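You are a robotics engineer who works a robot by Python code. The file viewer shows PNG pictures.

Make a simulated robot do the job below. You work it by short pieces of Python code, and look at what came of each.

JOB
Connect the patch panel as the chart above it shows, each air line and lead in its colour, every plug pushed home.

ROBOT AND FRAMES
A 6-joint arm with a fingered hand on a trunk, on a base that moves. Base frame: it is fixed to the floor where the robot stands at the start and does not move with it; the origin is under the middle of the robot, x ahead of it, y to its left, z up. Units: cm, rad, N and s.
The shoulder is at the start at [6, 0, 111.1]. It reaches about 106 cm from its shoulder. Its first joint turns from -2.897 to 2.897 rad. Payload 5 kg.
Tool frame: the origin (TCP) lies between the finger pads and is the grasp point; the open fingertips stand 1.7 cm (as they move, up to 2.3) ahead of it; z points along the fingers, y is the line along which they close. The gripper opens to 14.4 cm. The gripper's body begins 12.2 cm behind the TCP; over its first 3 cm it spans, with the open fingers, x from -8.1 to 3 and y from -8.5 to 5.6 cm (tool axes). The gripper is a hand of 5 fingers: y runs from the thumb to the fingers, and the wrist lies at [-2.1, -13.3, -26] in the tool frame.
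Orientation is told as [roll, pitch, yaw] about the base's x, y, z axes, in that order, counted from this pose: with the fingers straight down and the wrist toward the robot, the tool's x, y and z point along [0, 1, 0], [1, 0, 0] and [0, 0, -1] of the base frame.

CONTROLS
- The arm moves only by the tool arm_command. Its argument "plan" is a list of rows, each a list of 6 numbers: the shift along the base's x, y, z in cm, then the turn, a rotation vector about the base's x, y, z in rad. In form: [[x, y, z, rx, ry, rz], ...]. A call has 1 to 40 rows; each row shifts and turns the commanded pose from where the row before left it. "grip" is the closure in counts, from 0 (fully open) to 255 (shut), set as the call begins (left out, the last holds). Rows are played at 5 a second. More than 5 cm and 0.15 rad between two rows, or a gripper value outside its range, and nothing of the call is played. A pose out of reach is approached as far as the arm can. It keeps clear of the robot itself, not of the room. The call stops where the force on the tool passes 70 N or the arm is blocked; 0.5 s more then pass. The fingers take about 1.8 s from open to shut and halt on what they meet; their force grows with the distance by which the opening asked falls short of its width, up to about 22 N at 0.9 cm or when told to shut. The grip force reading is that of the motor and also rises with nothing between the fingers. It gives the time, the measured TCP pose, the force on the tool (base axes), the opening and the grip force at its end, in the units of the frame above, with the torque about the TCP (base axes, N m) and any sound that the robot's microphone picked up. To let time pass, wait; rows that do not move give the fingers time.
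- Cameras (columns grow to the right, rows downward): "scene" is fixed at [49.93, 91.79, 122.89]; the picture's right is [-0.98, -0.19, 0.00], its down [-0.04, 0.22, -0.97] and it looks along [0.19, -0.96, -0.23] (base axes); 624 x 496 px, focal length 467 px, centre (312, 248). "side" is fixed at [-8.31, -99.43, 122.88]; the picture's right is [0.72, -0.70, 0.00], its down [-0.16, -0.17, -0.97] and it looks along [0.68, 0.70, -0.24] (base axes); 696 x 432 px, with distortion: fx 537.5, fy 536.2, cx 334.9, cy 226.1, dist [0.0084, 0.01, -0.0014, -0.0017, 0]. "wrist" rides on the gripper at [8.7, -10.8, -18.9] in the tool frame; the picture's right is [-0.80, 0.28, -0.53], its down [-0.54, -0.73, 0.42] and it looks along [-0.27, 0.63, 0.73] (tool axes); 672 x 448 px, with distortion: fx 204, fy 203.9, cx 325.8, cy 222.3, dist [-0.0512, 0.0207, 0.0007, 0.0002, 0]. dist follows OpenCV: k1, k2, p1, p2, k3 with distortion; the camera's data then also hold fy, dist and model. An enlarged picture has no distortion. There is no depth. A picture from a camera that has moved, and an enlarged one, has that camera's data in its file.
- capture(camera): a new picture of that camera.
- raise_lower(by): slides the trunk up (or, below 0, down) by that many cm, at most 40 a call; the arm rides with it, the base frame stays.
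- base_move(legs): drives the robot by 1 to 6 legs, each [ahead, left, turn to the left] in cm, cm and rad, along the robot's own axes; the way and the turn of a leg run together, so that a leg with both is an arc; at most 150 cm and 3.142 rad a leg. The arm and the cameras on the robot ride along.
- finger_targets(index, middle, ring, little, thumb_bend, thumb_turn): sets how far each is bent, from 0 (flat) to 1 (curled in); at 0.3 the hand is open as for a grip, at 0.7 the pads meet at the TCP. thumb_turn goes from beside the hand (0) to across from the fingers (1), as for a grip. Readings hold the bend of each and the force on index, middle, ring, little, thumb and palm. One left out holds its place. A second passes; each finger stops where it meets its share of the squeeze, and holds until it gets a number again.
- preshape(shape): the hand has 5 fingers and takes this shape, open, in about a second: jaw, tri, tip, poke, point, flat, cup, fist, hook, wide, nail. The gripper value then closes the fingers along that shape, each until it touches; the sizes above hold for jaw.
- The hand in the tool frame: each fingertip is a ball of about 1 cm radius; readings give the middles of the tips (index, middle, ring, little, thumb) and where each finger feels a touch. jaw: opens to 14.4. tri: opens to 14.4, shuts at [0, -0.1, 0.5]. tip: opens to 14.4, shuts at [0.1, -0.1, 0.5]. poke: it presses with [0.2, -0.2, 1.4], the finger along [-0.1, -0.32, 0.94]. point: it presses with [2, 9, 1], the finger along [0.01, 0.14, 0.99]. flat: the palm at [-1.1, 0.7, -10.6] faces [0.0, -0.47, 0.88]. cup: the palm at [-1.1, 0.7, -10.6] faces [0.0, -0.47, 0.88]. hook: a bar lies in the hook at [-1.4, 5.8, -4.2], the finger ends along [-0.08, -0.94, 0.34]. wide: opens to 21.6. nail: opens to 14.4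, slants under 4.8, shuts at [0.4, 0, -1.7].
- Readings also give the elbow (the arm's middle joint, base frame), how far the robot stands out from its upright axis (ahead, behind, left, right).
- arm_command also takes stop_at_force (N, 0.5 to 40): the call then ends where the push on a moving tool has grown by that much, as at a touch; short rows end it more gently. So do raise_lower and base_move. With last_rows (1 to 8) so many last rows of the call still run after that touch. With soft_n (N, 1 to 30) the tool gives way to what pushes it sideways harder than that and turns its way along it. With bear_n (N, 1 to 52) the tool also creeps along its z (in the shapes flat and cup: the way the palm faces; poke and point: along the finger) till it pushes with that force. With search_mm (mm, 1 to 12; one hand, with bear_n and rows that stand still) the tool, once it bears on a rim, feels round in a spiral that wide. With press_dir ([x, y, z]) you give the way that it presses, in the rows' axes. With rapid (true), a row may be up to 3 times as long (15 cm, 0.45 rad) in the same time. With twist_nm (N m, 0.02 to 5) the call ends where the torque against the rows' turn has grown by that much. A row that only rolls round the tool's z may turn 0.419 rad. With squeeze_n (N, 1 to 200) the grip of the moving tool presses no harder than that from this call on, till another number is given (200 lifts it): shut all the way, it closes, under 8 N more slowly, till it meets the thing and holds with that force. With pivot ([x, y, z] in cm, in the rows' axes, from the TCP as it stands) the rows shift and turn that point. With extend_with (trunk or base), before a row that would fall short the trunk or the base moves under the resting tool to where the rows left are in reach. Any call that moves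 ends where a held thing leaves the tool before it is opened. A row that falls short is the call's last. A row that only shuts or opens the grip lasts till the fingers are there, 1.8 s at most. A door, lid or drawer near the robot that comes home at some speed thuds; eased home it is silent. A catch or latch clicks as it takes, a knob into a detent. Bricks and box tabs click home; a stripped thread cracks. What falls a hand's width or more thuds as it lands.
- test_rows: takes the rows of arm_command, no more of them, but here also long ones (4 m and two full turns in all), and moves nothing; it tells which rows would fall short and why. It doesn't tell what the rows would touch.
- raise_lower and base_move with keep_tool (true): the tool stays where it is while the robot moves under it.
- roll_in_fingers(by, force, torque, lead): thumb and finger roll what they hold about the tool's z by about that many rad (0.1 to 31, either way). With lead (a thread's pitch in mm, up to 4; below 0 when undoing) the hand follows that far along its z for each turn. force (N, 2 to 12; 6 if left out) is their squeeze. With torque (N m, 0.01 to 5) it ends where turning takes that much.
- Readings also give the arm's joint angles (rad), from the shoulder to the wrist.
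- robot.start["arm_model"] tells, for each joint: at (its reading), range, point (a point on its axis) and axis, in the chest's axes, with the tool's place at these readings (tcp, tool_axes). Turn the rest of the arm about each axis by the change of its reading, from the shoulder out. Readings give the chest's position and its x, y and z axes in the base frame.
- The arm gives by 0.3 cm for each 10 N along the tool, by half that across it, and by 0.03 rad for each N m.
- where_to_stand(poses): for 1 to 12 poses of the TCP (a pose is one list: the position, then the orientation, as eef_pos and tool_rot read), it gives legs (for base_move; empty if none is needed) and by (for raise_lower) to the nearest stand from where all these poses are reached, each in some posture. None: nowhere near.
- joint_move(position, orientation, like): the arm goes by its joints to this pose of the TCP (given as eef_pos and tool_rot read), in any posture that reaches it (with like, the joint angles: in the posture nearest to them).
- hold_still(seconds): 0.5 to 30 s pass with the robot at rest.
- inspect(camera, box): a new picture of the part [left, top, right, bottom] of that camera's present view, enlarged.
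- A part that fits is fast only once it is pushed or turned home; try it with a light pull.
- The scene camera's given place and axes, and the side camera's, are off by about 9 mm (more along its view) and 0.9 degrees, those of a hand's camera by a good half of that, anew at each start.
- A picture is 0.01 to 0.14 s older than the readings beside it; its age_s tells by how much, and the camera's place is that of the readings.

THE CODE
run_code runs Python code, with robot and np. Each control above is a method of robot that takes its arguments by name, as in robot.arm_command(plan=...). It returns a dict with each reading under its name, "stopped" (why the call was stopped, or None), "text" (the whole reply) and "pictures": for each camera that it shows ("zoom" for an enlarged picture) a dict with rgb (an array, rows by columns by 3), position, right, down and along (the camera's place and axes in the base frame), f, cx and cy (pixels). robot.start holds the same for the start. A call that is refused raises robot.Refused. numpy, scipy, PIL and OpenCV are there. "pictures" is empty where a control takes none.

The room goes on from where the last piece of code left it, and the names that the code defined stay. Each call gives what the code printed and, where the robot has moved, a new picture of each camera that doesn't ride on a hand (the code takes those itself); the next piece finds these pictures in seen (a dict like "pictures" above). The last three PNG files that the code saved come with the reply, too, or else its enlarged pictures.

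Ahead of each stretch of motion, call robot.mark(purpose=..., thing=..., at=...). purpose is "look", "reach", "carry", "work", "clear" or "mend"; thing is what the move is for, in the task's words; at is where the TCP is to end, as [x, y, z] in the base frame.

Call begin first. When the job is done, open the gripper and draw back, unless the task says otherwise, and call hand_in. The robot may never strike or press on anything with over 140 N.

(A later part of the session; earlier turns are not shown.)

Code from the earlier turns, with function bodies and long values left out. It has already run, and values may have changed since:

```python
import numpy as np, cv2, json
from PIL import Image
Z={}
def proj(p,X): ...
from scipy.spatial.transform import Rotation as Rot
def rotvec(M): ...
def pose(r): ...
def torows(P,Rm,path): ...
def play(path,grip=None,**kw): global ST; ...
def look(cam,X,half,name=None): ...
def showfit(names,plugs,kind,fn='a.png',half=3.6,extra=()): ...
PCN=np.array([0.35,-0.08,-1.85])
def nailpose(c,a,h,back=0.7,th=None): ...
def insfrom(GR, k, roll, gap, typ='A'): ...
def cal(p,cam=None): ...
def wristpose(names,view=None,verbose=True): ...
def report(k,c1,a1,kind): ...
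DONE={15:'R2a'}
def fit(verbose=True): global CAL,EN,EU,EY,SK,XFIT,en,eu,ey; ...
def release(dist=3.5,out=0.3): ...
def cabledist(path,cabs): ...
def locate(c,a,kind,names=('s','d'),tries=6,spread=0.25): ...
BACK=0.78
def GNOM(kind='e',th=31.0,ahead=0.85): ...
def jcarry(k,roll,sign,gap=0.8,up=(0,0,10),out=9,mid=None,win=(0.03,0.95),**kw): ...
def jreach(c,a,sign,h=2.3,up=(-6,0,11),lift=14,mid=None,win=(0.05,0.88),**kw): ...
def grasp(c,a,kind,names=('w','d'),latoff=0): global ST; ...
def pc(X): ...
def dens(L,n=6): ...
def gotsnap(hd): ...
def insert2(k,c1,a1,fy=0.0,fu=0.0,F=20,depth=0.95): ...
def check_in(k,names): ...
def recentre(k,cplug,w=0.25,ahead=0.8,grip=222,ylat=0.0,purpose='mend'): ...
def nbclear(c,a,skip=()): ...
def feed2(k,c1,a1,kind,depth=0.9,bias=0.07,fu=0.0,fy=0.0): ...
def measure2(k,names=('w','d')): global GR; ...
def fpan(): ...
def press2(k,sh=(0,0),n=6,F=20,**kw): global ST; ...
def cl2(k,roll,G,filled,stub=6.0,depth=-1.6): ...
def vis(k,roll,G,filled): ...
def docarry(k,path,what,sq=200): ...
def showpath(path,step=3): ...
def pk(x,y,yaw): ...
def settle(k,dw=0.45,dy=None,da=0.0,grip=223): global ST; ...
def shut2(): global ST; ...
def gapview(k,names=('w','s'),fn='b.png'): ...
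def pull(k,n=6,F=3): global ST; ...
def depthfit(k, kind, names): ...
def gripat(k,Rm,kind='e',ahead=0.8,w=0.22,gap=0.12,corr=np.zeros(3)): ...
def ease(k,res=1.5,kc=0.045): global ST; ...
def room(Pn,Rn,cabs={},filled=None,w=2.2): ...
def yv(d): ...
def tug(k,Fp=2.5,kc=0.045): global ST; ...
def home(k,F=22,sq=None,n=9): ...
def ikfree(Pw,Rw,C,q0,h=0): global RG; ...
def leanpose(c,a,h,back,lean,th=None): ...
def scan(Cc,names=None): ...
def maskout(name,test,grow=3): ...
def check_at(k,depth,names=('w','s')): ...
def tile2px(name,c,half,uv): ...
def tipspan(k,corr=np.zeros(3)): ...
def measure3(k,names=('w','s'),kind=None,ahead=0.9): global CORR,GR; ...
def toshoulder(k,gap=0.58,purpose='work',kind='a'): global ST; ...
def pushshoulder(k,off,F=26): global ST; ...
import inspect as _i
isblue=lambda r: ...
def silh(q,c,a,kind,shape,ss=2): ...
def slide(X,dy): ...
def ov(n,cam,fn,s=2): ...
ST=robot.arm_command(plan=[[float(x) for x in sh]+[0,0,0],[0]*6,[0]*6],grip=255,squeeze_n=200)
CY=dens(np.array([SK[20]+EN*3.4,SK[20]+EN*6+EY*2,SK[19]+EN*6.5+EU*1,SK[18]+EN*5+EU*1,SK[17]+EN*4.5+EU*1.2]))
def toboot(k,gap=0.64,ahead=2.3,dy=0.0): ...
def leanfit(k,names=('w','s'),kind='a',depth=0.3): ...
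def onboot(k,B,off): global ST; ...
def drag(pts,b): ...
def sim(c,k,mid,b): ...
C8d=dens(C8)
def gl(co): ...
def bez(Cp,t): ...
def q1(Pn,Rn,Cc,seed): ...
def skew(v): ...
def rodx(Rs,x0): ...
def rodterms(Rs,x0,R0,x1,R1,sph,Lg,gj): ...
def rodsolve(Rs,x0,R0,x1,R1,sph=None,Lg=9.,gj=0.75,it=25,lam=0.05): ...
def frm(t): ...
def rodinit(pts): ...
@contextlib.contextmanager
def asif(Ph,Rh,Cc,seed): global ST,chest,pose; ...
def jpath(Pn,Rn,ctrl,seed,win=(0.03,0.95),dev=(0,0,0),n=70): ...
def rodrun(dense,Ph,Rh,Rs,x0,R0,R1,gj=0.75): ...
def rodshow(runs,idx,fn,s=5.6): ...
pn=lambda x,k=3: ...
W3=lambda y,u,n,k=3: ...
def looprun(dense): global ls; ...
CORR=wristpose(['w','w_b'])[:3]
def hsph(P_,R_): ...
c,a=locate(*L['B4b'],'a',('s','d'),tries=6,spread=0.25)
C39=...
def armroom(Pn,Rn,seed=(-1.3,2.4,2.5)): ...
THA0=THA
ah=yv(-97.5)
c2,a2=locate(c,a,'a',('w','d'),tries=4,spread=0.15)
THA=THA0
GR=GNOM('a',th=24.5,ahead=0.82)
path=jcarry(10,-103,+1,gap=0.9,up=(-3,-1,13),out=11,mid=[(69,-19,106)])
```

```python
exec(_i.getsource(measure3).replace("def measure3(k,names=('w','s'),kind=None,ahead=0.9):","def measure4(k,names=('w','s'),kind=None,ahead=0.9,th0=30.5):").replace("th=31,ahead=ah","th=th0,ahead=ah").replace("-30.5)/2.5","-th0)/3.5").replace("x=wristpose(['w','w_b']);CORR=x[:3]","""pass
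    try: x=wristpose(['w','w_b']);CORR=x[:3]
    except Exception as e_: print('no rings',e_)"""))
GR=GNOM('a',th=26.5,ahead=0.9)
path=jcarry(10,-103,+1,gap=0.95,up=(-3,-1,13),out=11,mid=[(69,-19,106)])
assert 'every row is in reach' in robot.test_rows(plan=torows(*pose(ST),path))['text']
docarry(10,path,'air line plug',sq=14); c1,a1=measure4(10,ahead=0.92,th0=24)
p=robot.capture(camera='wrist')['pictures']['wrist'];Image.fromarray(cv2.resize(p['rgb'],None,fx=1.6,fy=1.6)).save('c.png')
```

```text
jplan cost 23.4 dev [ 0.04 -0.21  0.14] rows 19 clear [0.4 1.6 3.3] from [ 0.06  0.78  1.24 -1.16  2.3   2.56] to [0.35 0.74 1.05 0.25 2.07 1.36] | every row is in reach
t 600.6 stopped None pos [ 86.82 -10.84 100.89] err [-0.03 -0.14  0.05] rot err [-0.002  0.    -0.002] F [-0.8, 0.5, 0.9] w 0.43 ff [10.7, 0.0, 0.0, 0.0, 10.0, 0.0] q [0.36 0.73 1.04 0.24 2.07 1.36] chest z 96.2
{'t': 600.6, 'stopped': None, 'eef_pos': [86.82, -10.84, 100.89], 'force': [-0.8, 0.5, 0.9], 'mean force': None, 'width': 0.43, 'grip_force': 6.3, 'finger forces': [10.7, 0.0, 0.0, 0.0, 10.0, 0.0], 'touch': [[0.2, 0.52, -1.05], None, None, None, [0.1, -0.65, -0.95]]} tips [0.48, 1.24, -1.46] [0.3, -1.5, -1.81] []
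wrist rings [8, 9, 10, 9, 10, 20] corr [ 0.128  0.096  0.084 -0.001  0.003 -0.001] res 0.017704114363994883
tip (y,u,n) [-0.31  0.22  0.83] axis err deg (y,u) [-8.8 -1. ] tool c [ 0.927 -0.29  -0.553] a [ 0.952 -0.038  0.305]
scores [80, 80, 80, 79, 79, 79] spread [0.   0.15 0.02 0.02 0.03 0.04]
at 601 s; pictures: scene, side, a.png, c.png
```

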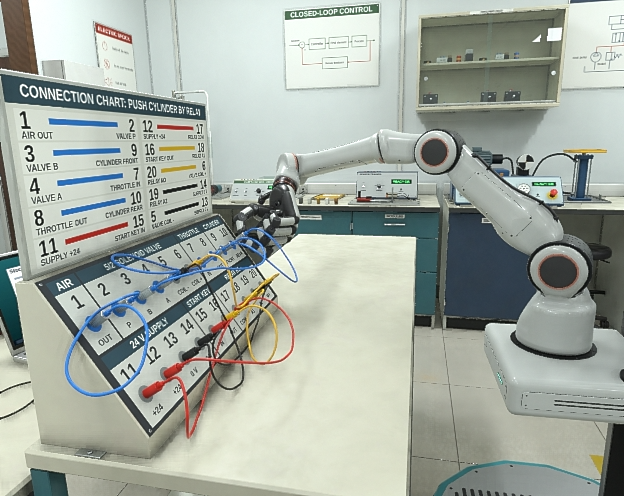

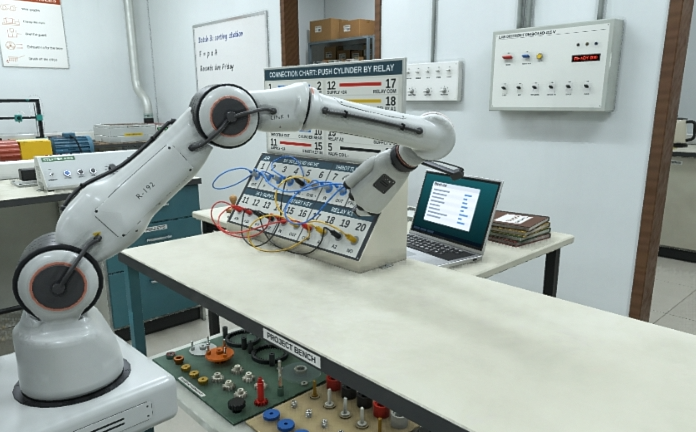

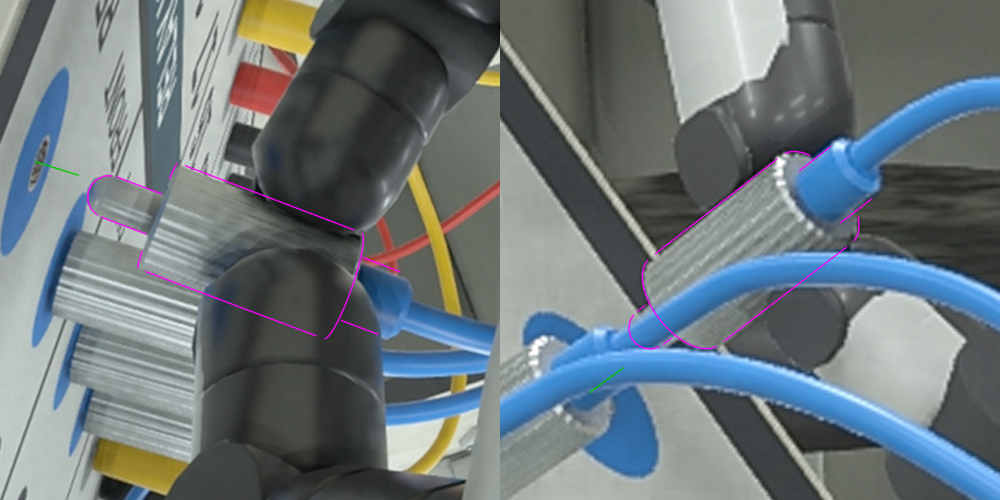

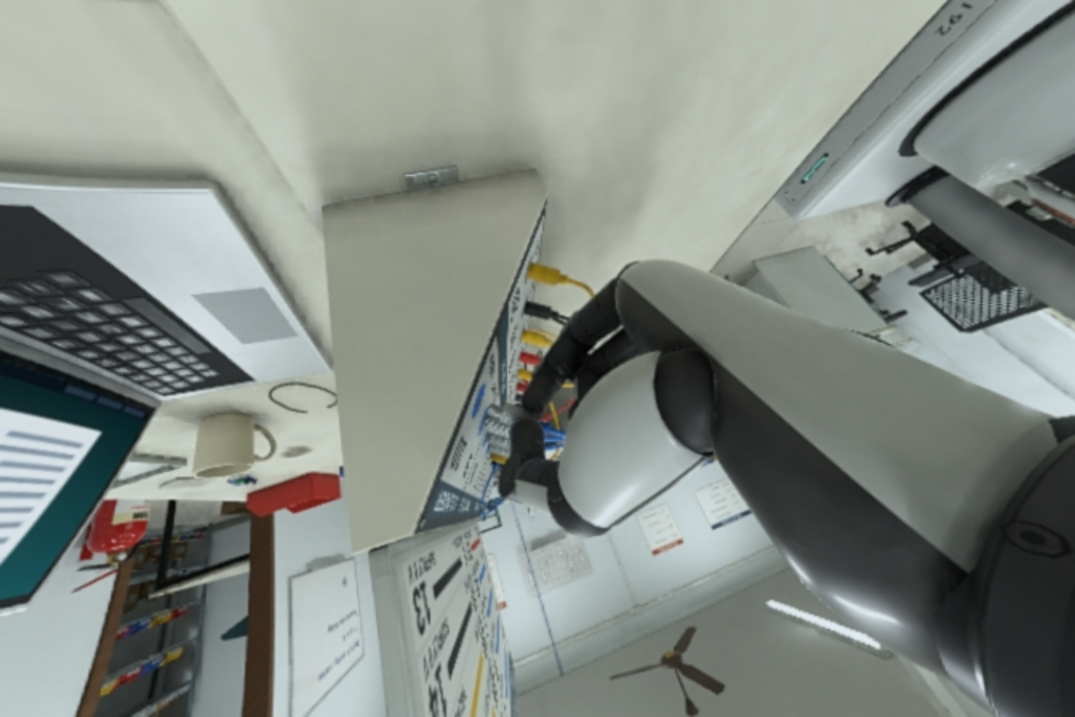

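```python
qw_=cal(Z['w'],'wrist');tiles=[]
for df,dr in ((0,0),(0.2,0),(0.0,-0.2),(0.2,-0.2),(-0.15,0),(0.35,0)):
    F_=slide(c1+a1*1.27,df);R_=slide(c1-a1*1.27,dr);cc=(F_+R_)/2;aa=(F_-R_)/np.linalg.norm(F_-R_)
    showfit(['s'],[(cc,aa)],'a',half=2.4,fn='t.png');tiles.append(np.array(Image.open('t.png')));report(10,cc,aa,'a')
import os;os.remove('t.png')
Image.fromarray(np.vstack([np.hstack(tiles[:3]),np.hstack(tiles[3:])])).resize((1800,1200),Image.LANCZOS).save('a.png')
showfit(['w'],[(c1,a1)],'a',half=2.6,fn='b.png');Image.open('b.png').resize((900,900),Image.LANCZOS).save('b.png')
```

```text
tip (y,u,n) [-0.31  0.22  0.83] axis err deg (y,u) [-8.8 -1. ] tool c [ 0.927 -0.29  -0.553] a [ 0.952 -0.038  0.305]
tip (y,u,n) [-0.04  0.15  0.8 ] axis err deg (y,u) [-4.3 -2.2] tool c [ 0.896 -0.241 -0.467] a [0.928 0.001 0.373]
tip (y,u,n) [-0.24  0.2   0.81] axis err deg (y,u) [-4.4 -2.2] tool c [ 0.969 -0.339 -0.634] a [0.928 0.001 0.373]
tip (y,u,n) [0.03 0.13 0.8 ] axis err deg (y,u) [ 0.2 -3.4] tool c [ 0.938 -0.289 -0.548] a [0.898 0.04  0.438]
tip (y,u,n) [-0.52  0.28  0.86] axis err deg (y,u) [-12.2  -0.1] tool c [ 0.951 -0.327 -0.618] a [ 0.965 -0.067  0.253]
tip (y,u,n) [0.17 0.09 0.79] axis err deg (y,u) [-0.9 -3.1] tool c [ 0.872 -0.204 -0.403] a [0.906 0.03  0.422]
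at 601 s; pictures: a.png, b.png
```

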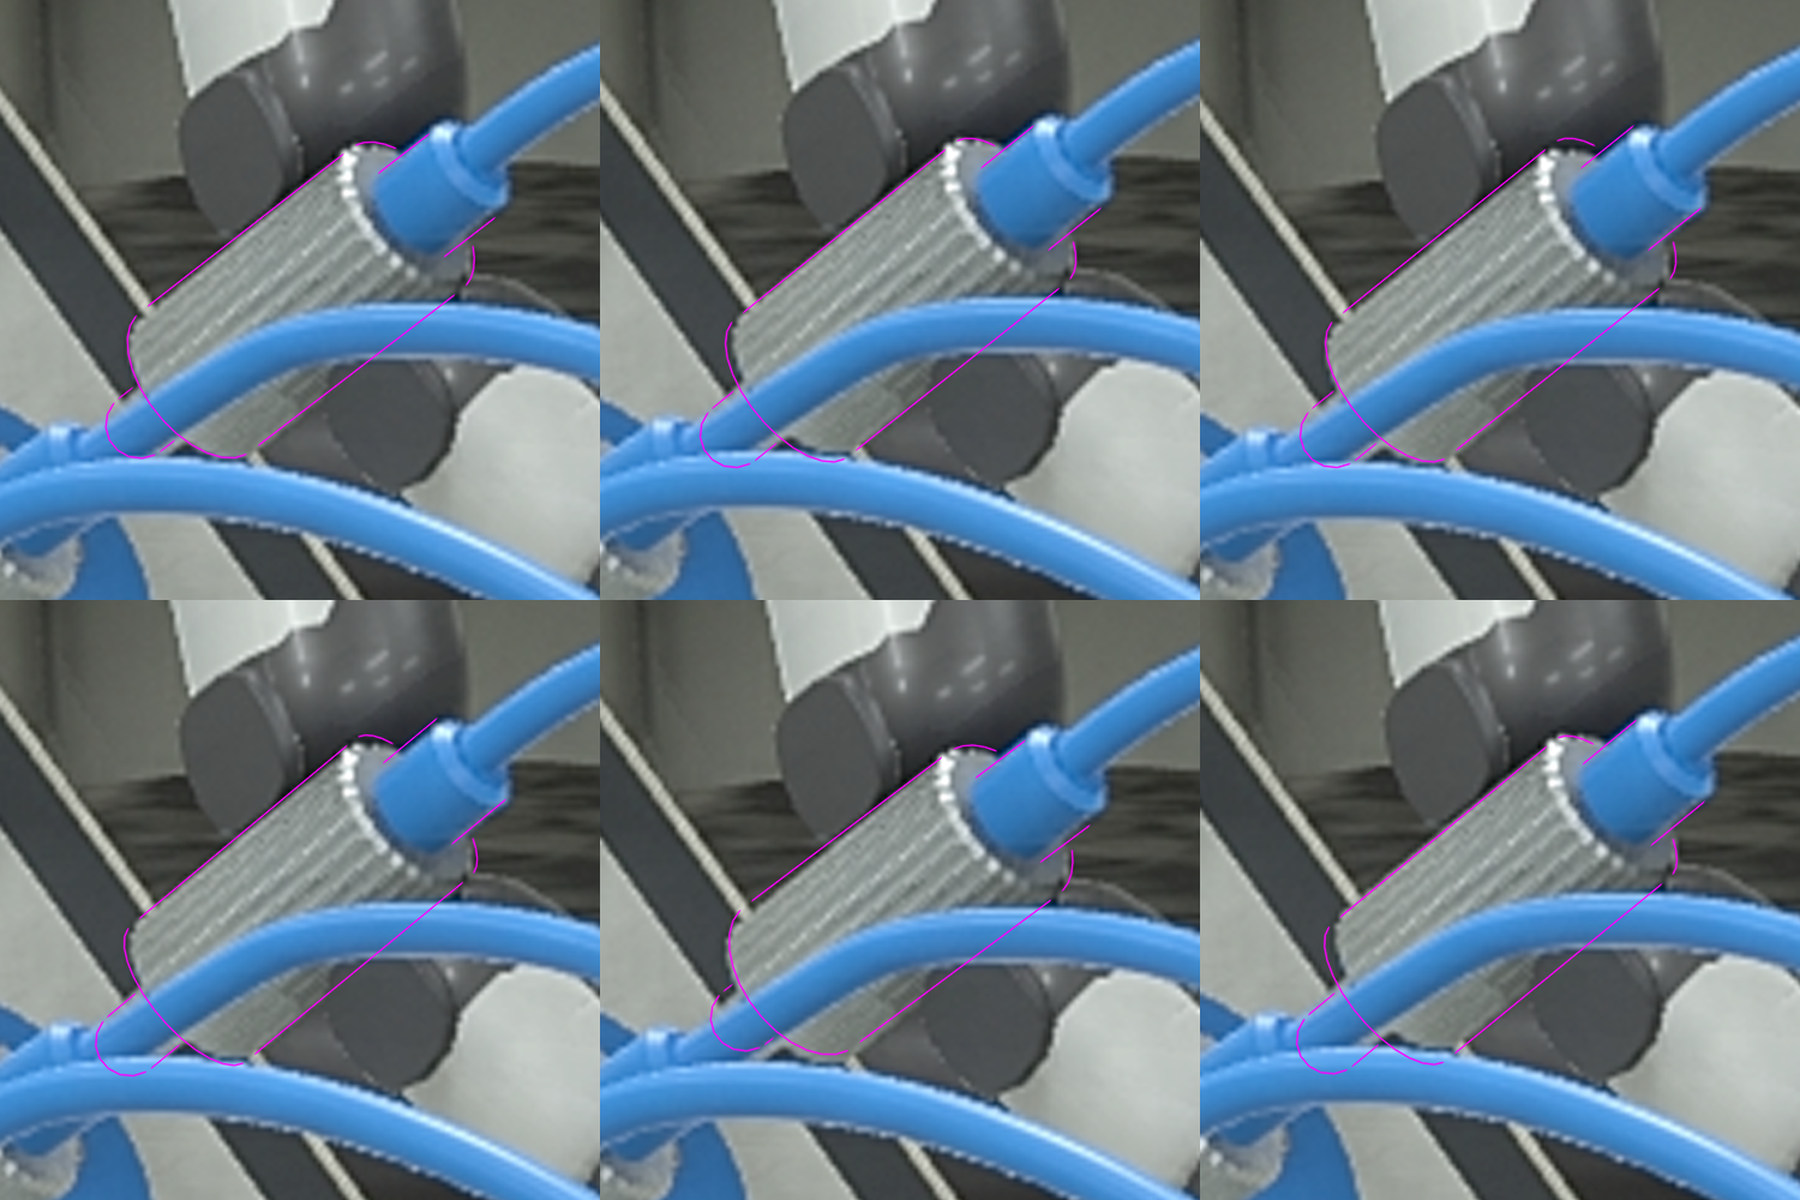

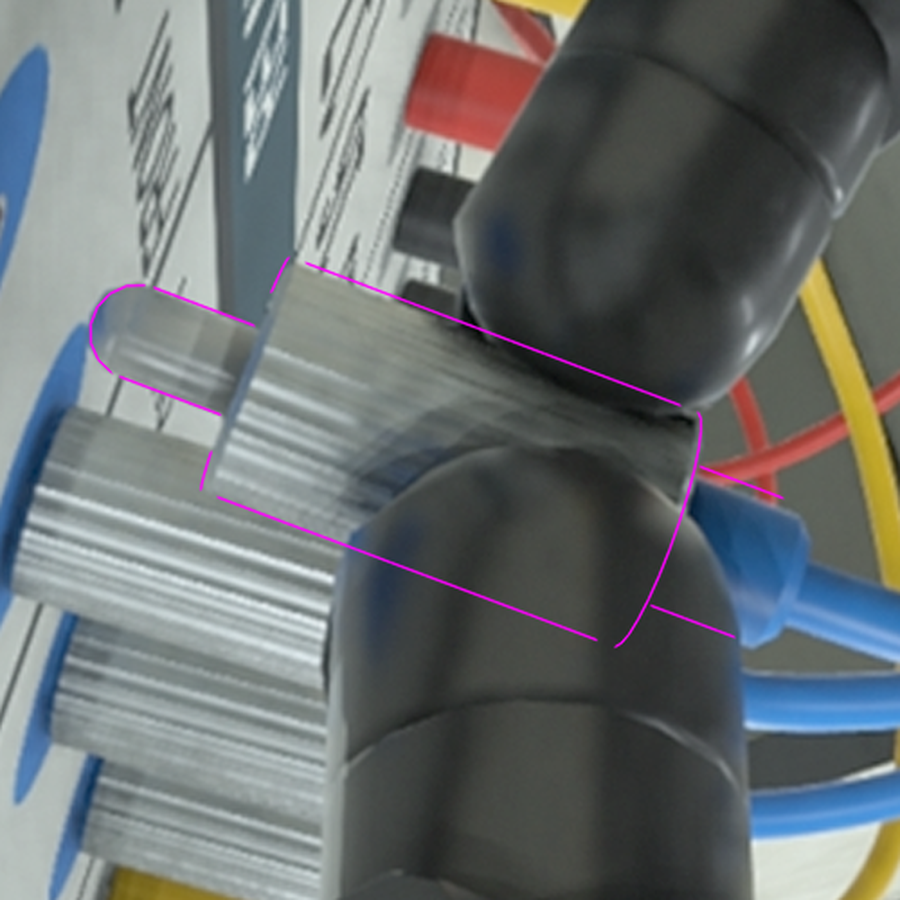

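```python
F_=slide(c1+a1*1.27,0.0);R_=slide(c1-a1*1.27,-0.08);c1=(F_+R_)/2;a1=(F_-R_)/np.linalg.norm(F_-R_);report(10,c1,a1,'a')
d=feed2(10,c1,a1,'a',depth=0.7,bias=0,fy=0.35); print(fpan()); gapview(10)
```

```text
tip (y,u,n) [-0.29  0.21  0.82] axis err deg (y,u) [-7.1 -1.5] tool c [ 0.944 -0.309 -0.586] a [ 0.943 -0.023  0.332]
t 603.7 stopped stopped in row 9: the force on the tool changed by as much as was asked; the commanded pose now lies on the row's line, as far along as the tool got pos [ 87.79 -10.68  99.94] err [-0.1   0.08  0.09] rot err [-0.002 -0.005 -0.007] F [-1.3, -0.6, 1.9] w 0.48 ff [12.6, 0.0, 0.0, 0.0, 12.7, 0.0] q [0.35 0.8  0.96 0.23 2.12 1.33] chest z 96.19
depth by arm 0.56 F 2.1 [0.0, -0.02, -0.04] [0.59, 1.24, -1.51] [0.31, -1.58, -1.73] []
[-0.6  0.8  2.1]
at 604 s; pictures: scene, side, b.png
```

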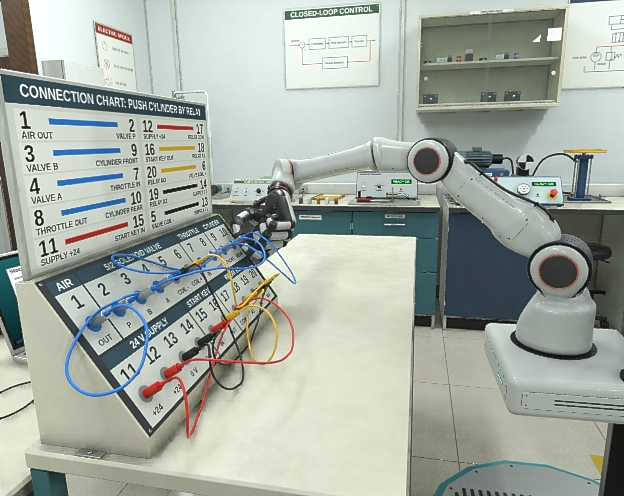

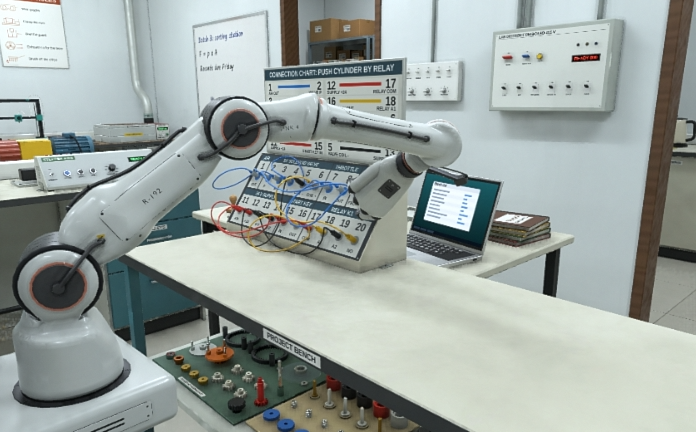

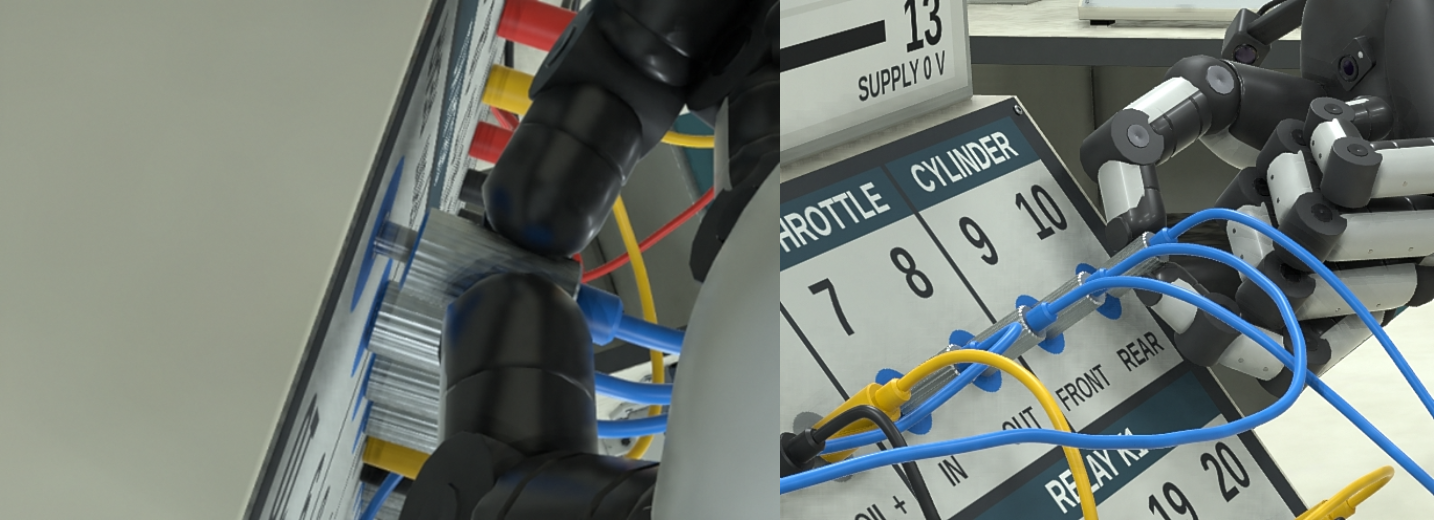

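```python
f=fpan();P,Rm=pose(ST);Rn=insfrom(GNOM('a',th=29.5),10,-103,0)[1];rv=rotvec(Rn@Rm.T);print(np.degrees(rv).round(1))
Pn=gripat(10,Rn,kind='a',gap=0.64,corr=CORR,ahead=2.3,w=0.08)+EY*0.1
robot.mark(purpose='work',thing='air plug into socket 10',at=[float(x) for x in Pn-EN*0.7])
A_=P+Rm@PCN+EN*max(f[2],0)*0.03;d=Pn+Rn@PCN-A_;dl=d-EN*(d@EN);dn=EN*(d@EN);path=[]
for f_,g in ((0.1,0.0),(0.7,0.25),(1,0.7),(1,1)):
    R_=Rot.from_rotvec(rv*g).as_matrix()@Rm;path.append((A_+dl*f_+dn*g-R_@PCN,R_))
play(path,grip=225);dd=pose(ST)[0]-Pn+EY*0.1;off=np.array([dd@EY,dd@EU,dd@EN]);print('off',off.round(2))
X=SK[10]+EN*2;look('wrist',X,4,'w');look('wrist',SK[10]+EY*3-EU*5,7,'w_b');CORR=wristpose(['w','w_b'])[:3];look('scene',X,4,'s')
B=leanfit(10);tipspan(10,CORR)
```

```text
[-2.9  1.1 -3.9]
t 605.7 stopped None pos [ 86.83 -10.1  101.01] err [0.05 0.04 0.11] rot err [0.003 0.002 0.004] F [-1.3, -0.6, 0.6] w 1.7 ff [0.0, 0.0, 0.0, 0.1, 0.0, 0.0] q [0.34 0.69 1.1  0.27 2.   1.43] chest z 96.19
off [0.14 0.12 0.02]
wrist rings [8, 9, 10, 9, 10, 17, 18, 19] corr [ 0.056  0.108  0.173 -0.001  0.003 -0.   ] res 0.01084425212601925
[(75, [0.41, -0.2, 0.02]), (75, [0.42, -0.21, 0.02]), (75, [0.41, -0.2, 0.02]), (75, [0.41, -0.21, 0.02]), (75, [0.52, -0.23, 0.06])]
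boot [ 0.42 -0.18  3.56]
    [ 0.84 -1.7   4.21]    [-0.39  2.03  4.3 ]
at 606 s; pictures: scene, side, a.png
```

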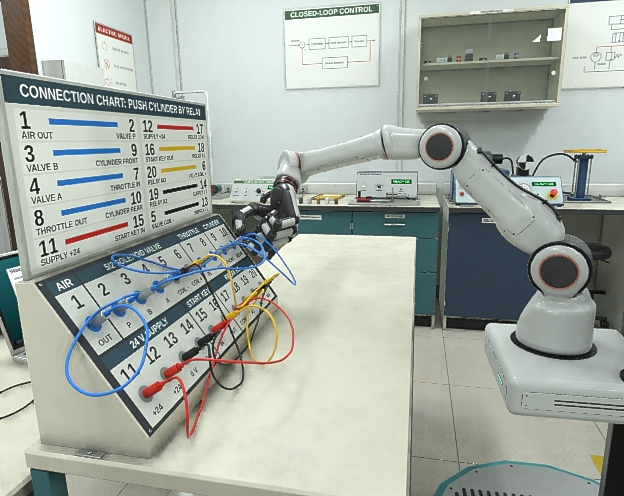

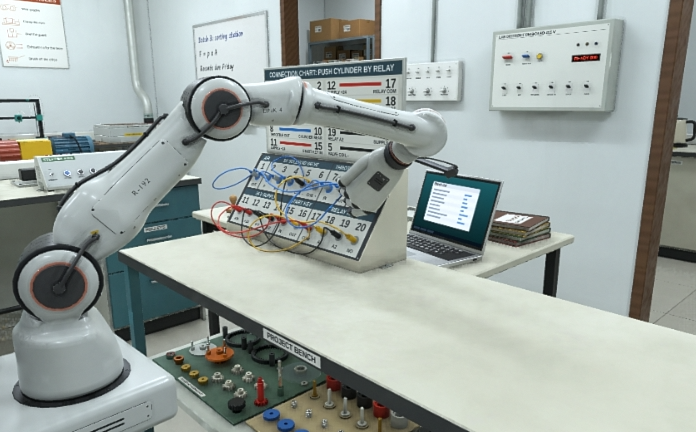

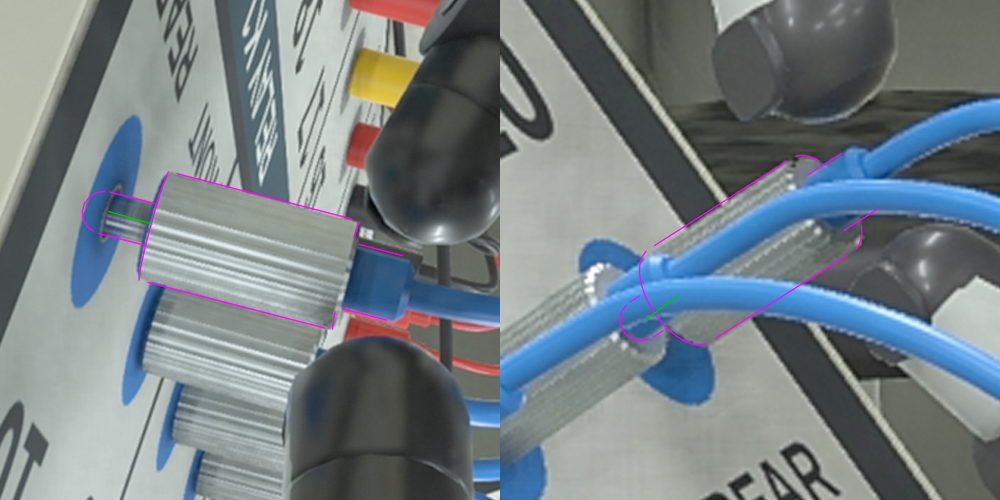

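```python
sh=EY*0.17-EU*0.17-EN*0.1
ST=robot.arm_command(plan=[[float(x) for x in sh]+[0,0,0]]+[[0]*6]*3,grip=255,squeeze_n=12)
print('shut',ST['width'],ST['finger forces'],fpan(),ST['fingertips'][0],ST['fingertips'][4]);tipspan(10,CORR);gapview(10)
```

```text
shut 0.48 [8.5, 0.0, 0.0, 0.0, 8.2, 0.0] [-0.1  0.1  0.7] [0.55, 1.02, -1.57] [0.27, -1.43, -1.95]
    [ 0.52 -1.17  3.93]    [-0.25  1.17  4.3 ]    [ 0.24 -0.52  3.98]    [-0.02  0.42  4.13]
at 607 s; pictures: scene, side, b.png
```

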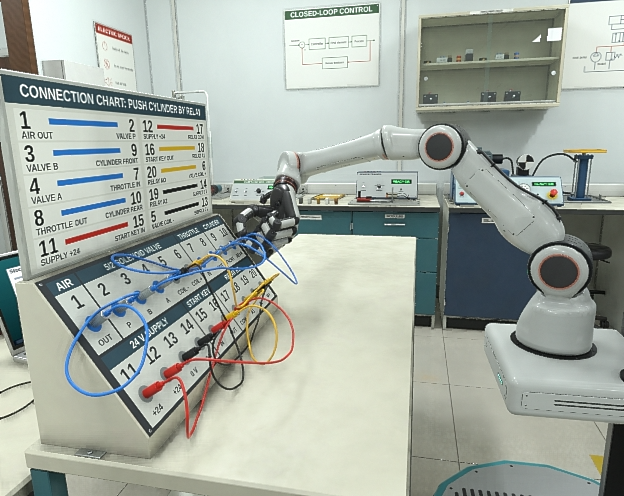

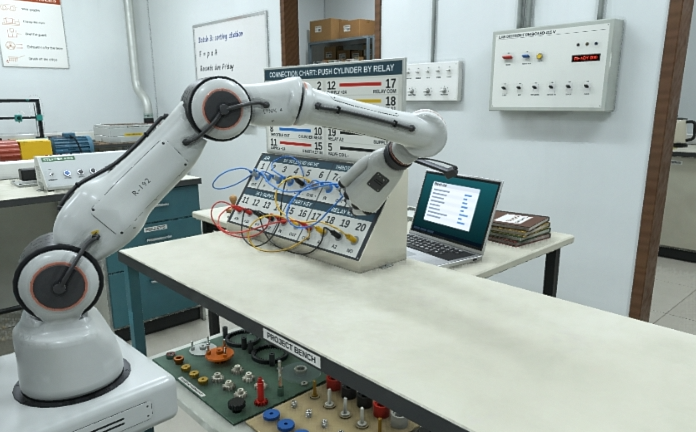

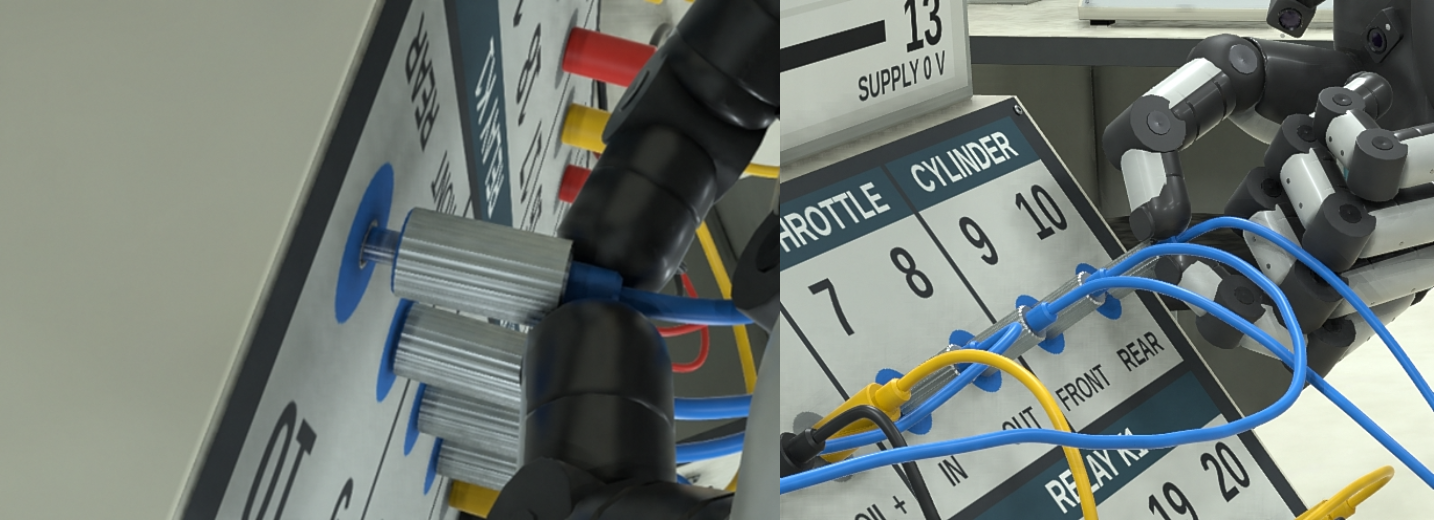

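```python
hd=press2(10,(-0.2,0.22),n=10,F=27,grip=255,squeeze_n=14);tipspan(10,CORR)
ok=gotsnap(hd);print('snap',ok)
if ok: tug(10,Fp=1.0,kc=0.052)
gapview(10)
```

```text
press: F(y,u,n) [ 3.9 -4.8 28.8] moved [-0.07  0.19 -0.9 ] ff 28.1 11.1 w 0.47 [0.52, 1.08, -1.59] [0.18, -1.16, -1.88] stopped None ['heard: snap']
    [ 0.47 -1.04  3.08]    [-0.15  1.12  3.46]    [ 0.25 -0.58  2.73]    [-0.07  0.41  3.27]
snap True
tug: F [ 1.7  1.6 -1.1] moved 0.73 []
at 610 s; pictures: scene, side, b.png
```

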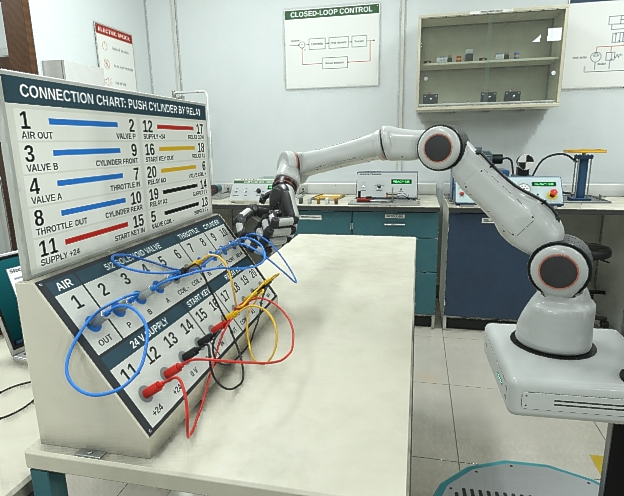

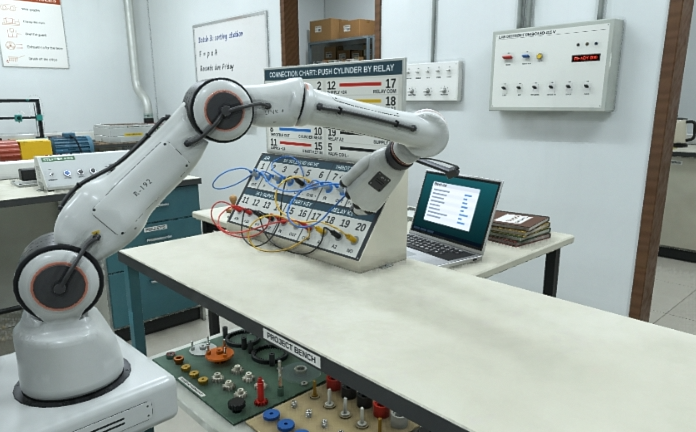

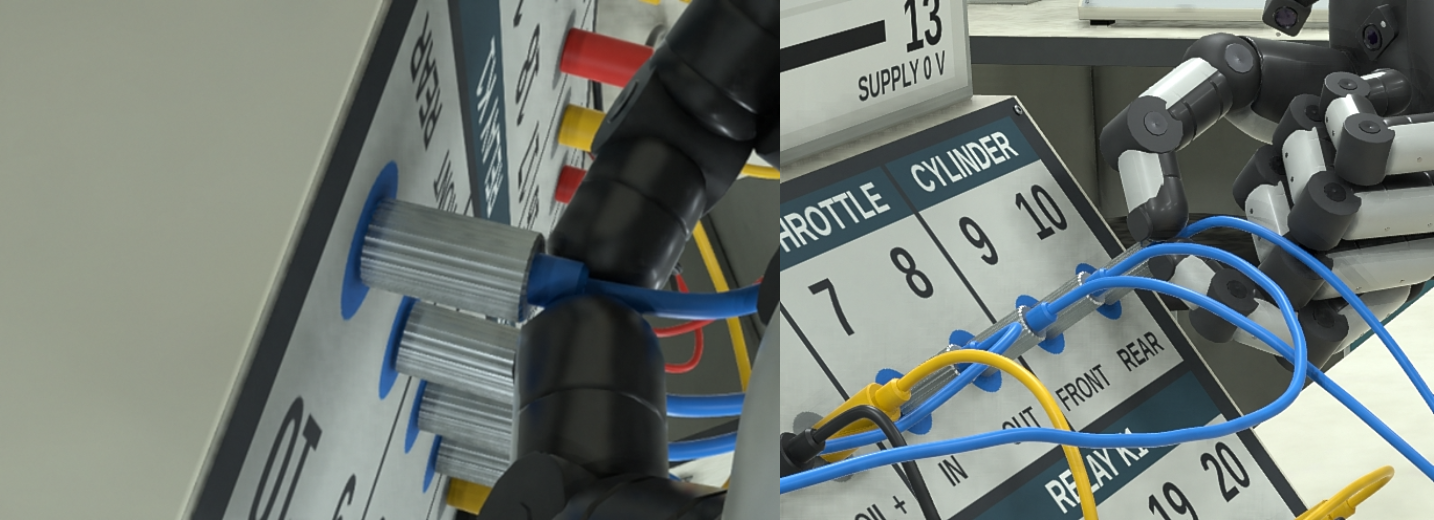

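```python
release(dist=4.0,out=0.15);DONE[10]='B4b'
X=(SK[5]+SK[16])/2+EN*3
T_=[look('scene',X,25,'s'),look('side',X+EY*2,22,'d')]
Image.fromarray(cv2.resize(T_[0]['rgb'],None,fx=2,fy=2)).save('a.png');Image.fromarray(cv2.resize(T_[1]['rgb'],None,fx=2.2,fy=2.2)).save('b.png')
p=look('wrist',(SK[8]+SK[18])/2+EN*1.5,11,'w');Image.fromarray(cv2.resize(p['rgb'],None,fx=2,fy=2)).save('c.png')
```

```text
t 612.6 stopped None pos [ 83.5  -13.34 102.21] err [-0.11 -0.26 -0.02] rot err [-0.007 -0.    -0.002] F [-1.1, -0.3, 0.5] w 2.39 ff [0.0, 0.0, 0.0, 0.1, 0.0, 0.0] q [0.4  0.62 1.18 0.21 2.06 1.35] chest z 96.02
at 613 s; pictures: scene, side, a.png, b.png, c.png
```

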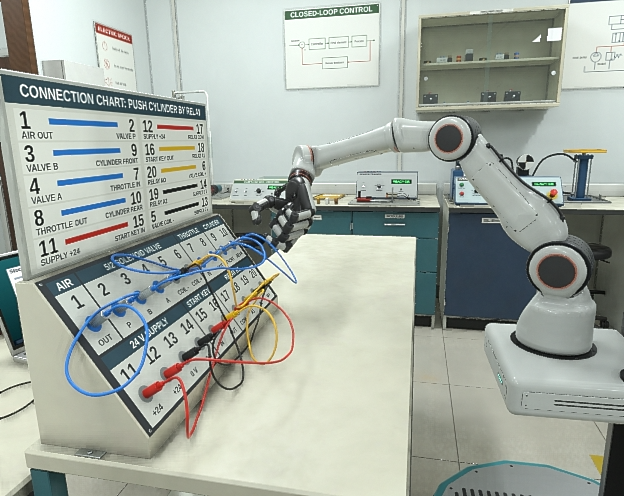

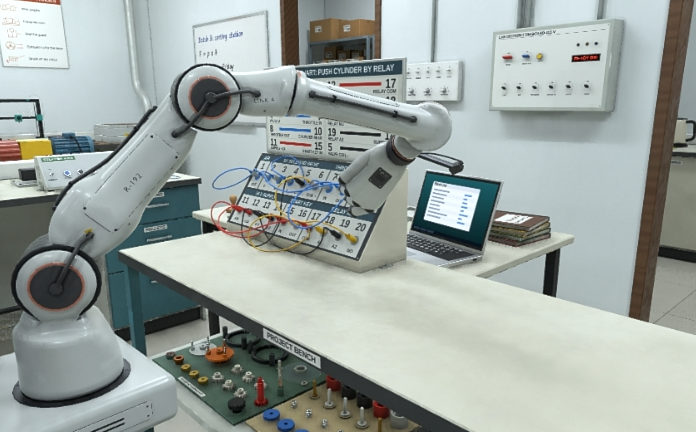

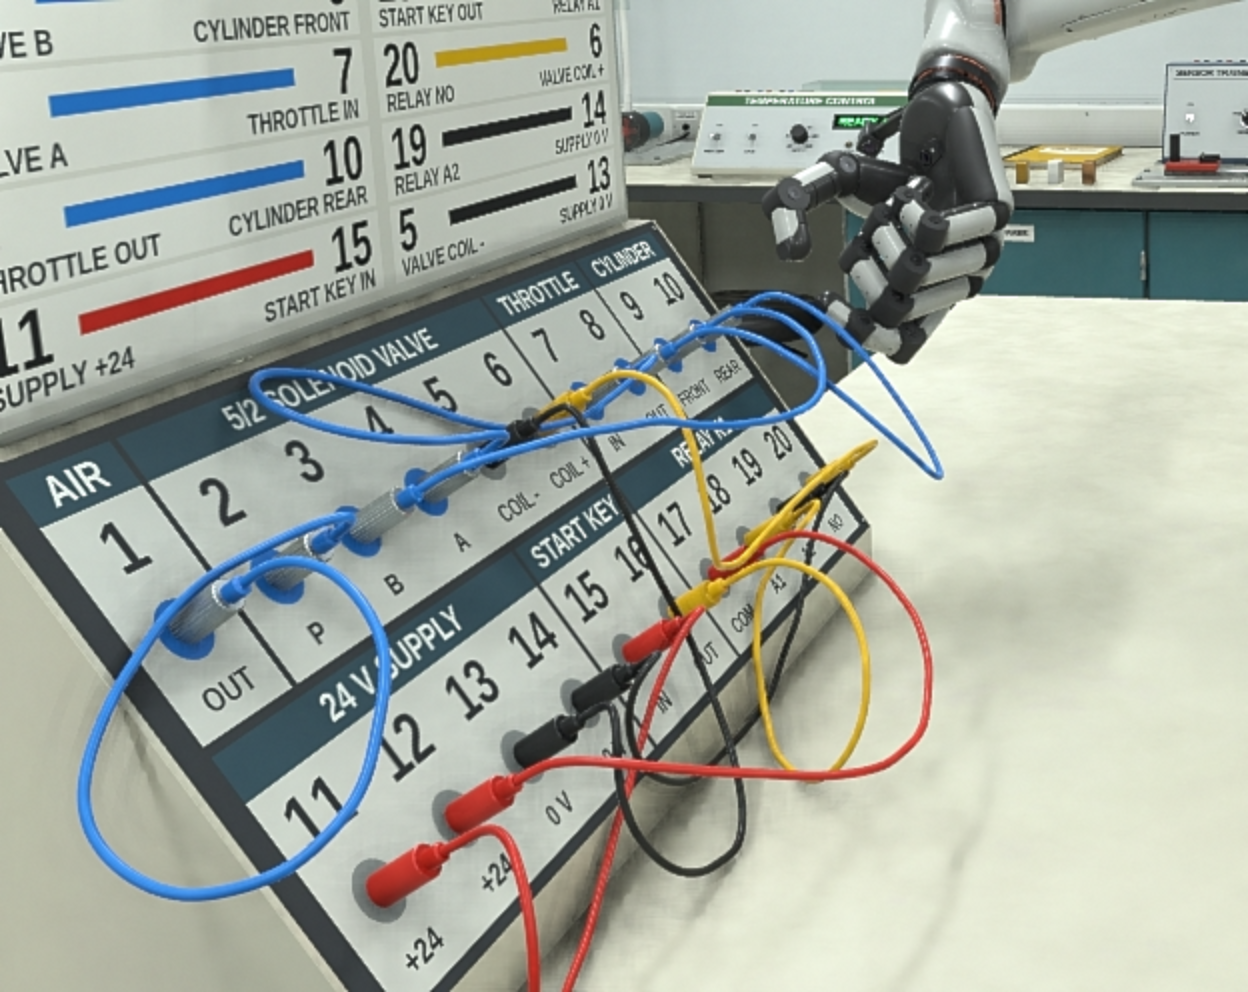

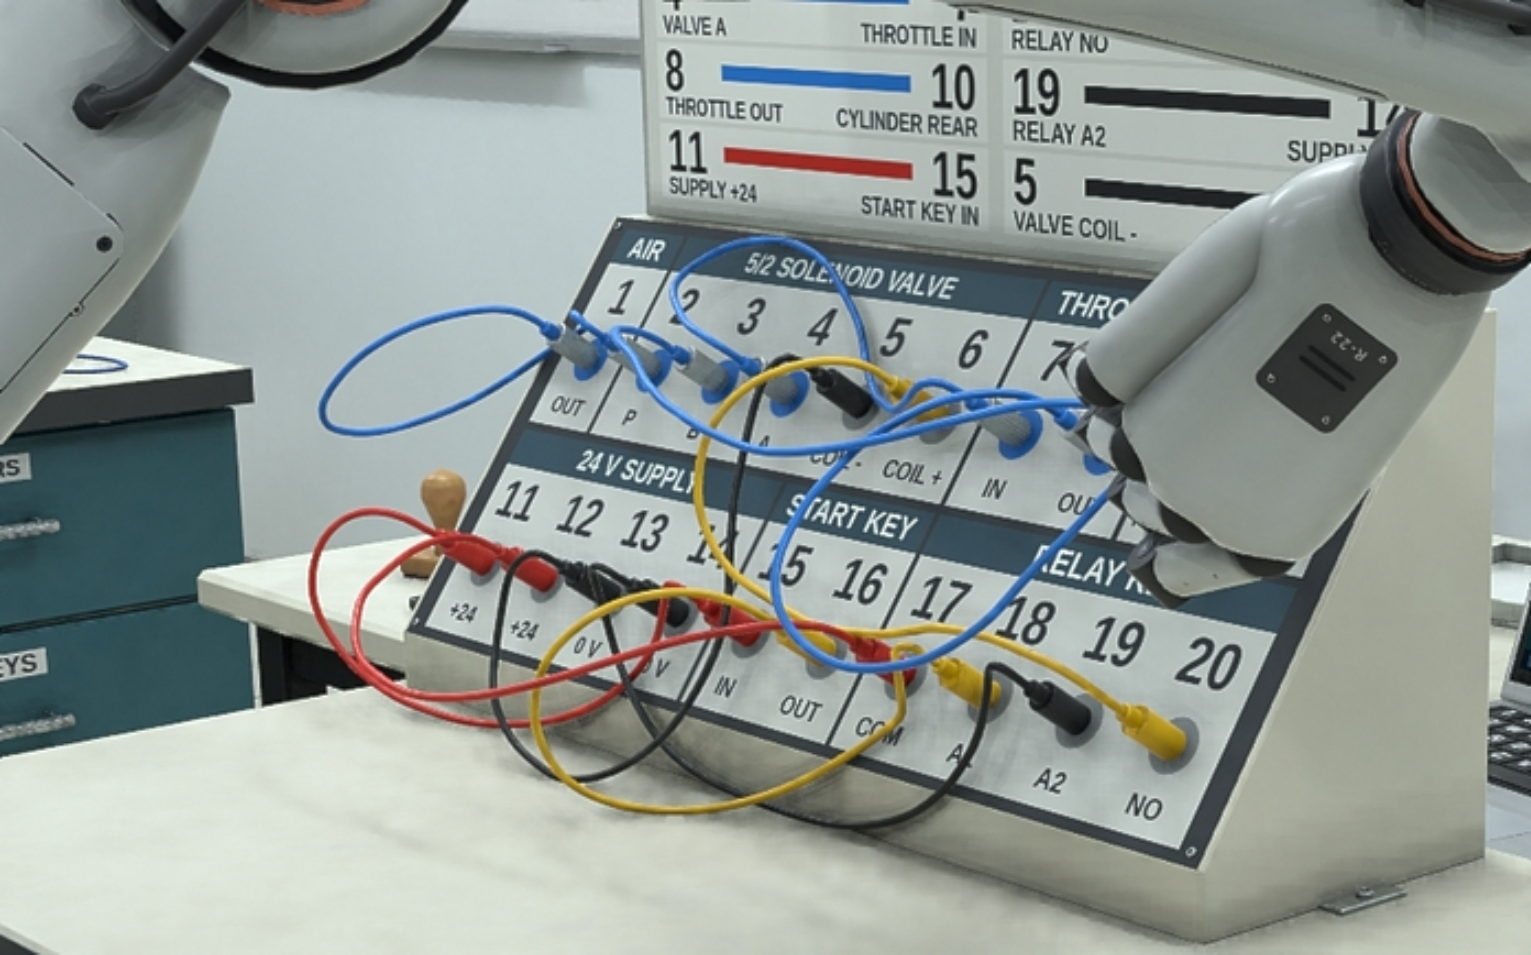

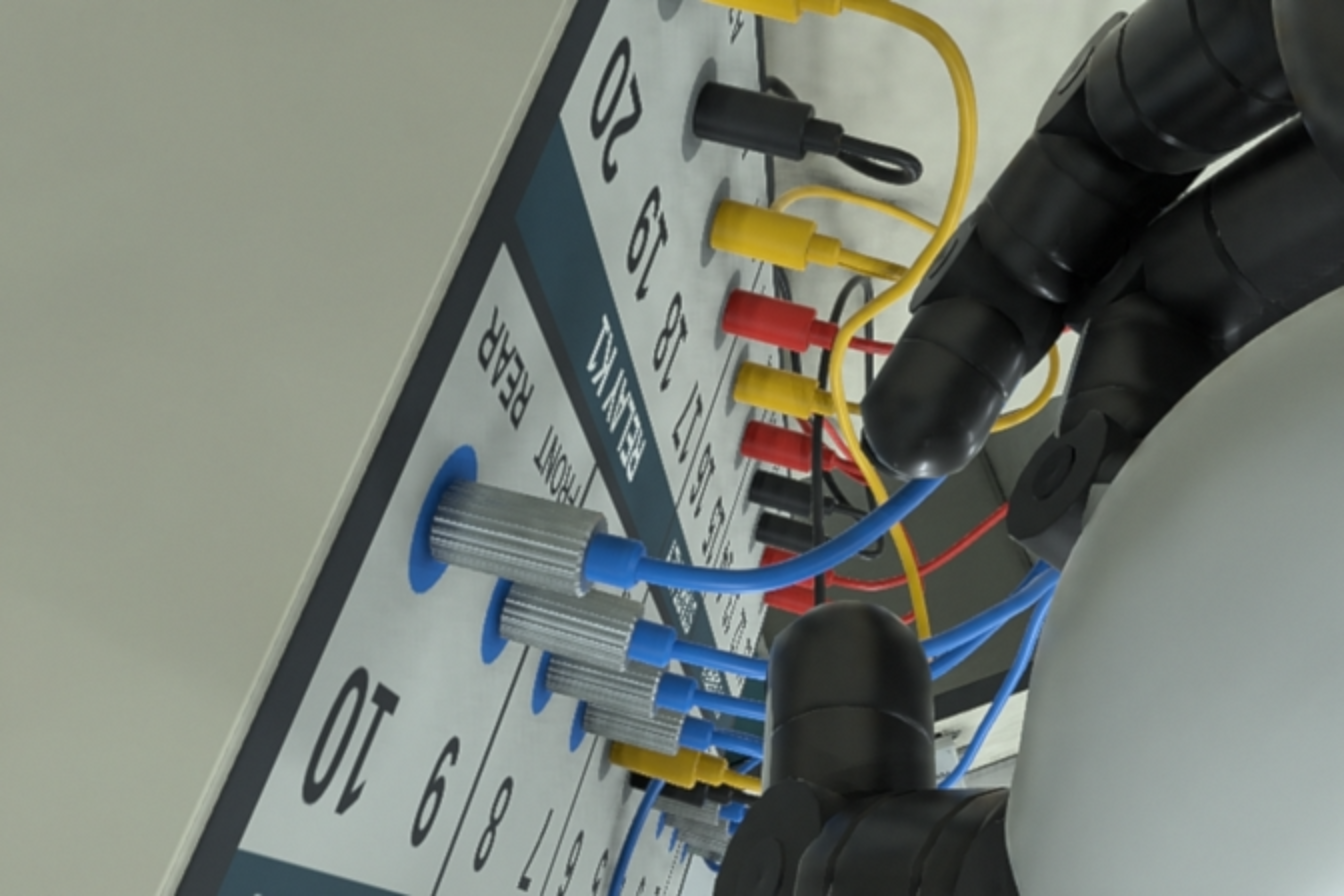

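```python
KIND={k:('a' if k in (1,2,3,4,7,8,9,10) else 'e') for k in range(1,21)}
def tile(k,cam,nm,half=2.7,sz=330,cor=None):
    p=look(cam,SK[k]+EN*1.5,2.5,nm);q=cal(Z[nm],cam);c_=SK[k]+EN*1.27;uv=proj(q,c_+EN*0.3)[0];pc=q['f']/((c_-q['position'])@q['along']);s=sz/2/(half*pc)
    M=np.array([[s,0,sz/2-s*uv[0]],[0,s,sz/2-s*uv[1]]]);im=cv2.warpAffine(q['rgb'],M,(sz,sz),flags=cv2.INTER_CUBIC);im=(255*(im/255.)**0.7).astype(np.uint8)
    f=lambda X:np.round((proj(q,X)*s+M[:,2])*16).astype(np.int32);an=np.linspace(0,2*np.pi,40)[:,None];ci=EY*np.cos(an)+EU*np.sin(an)
    cv2.polylines(im,[f(SK[k]+EN*2.54+ci*0.7)],False,(255,0,255),1,cv2.LINE_AA,4);cv2.polylines(im,[f(SK[k]+ci*0.7)],False,(0,255,0),1,cv2.LINE_AA,4)
    cv2.putText(im,str(k),(6,24),0,0.8,(255,255,255),3);cv2.putText(im,str(k),(6,24),0,0.8,(0,0,0),1);return im
for cam,nm,fn in (('scene','s','a.png'),('side','d','b.png')):
    T_=[tile(k,cam,nm) for k in range(1,21)]
    Image.fromarray(np.vstack([np.hstack(T_[i:i+5]) for i in range(0,20,5)])).save(fn)
```

```text
at 613 s; pictures: a.png, b.png
```

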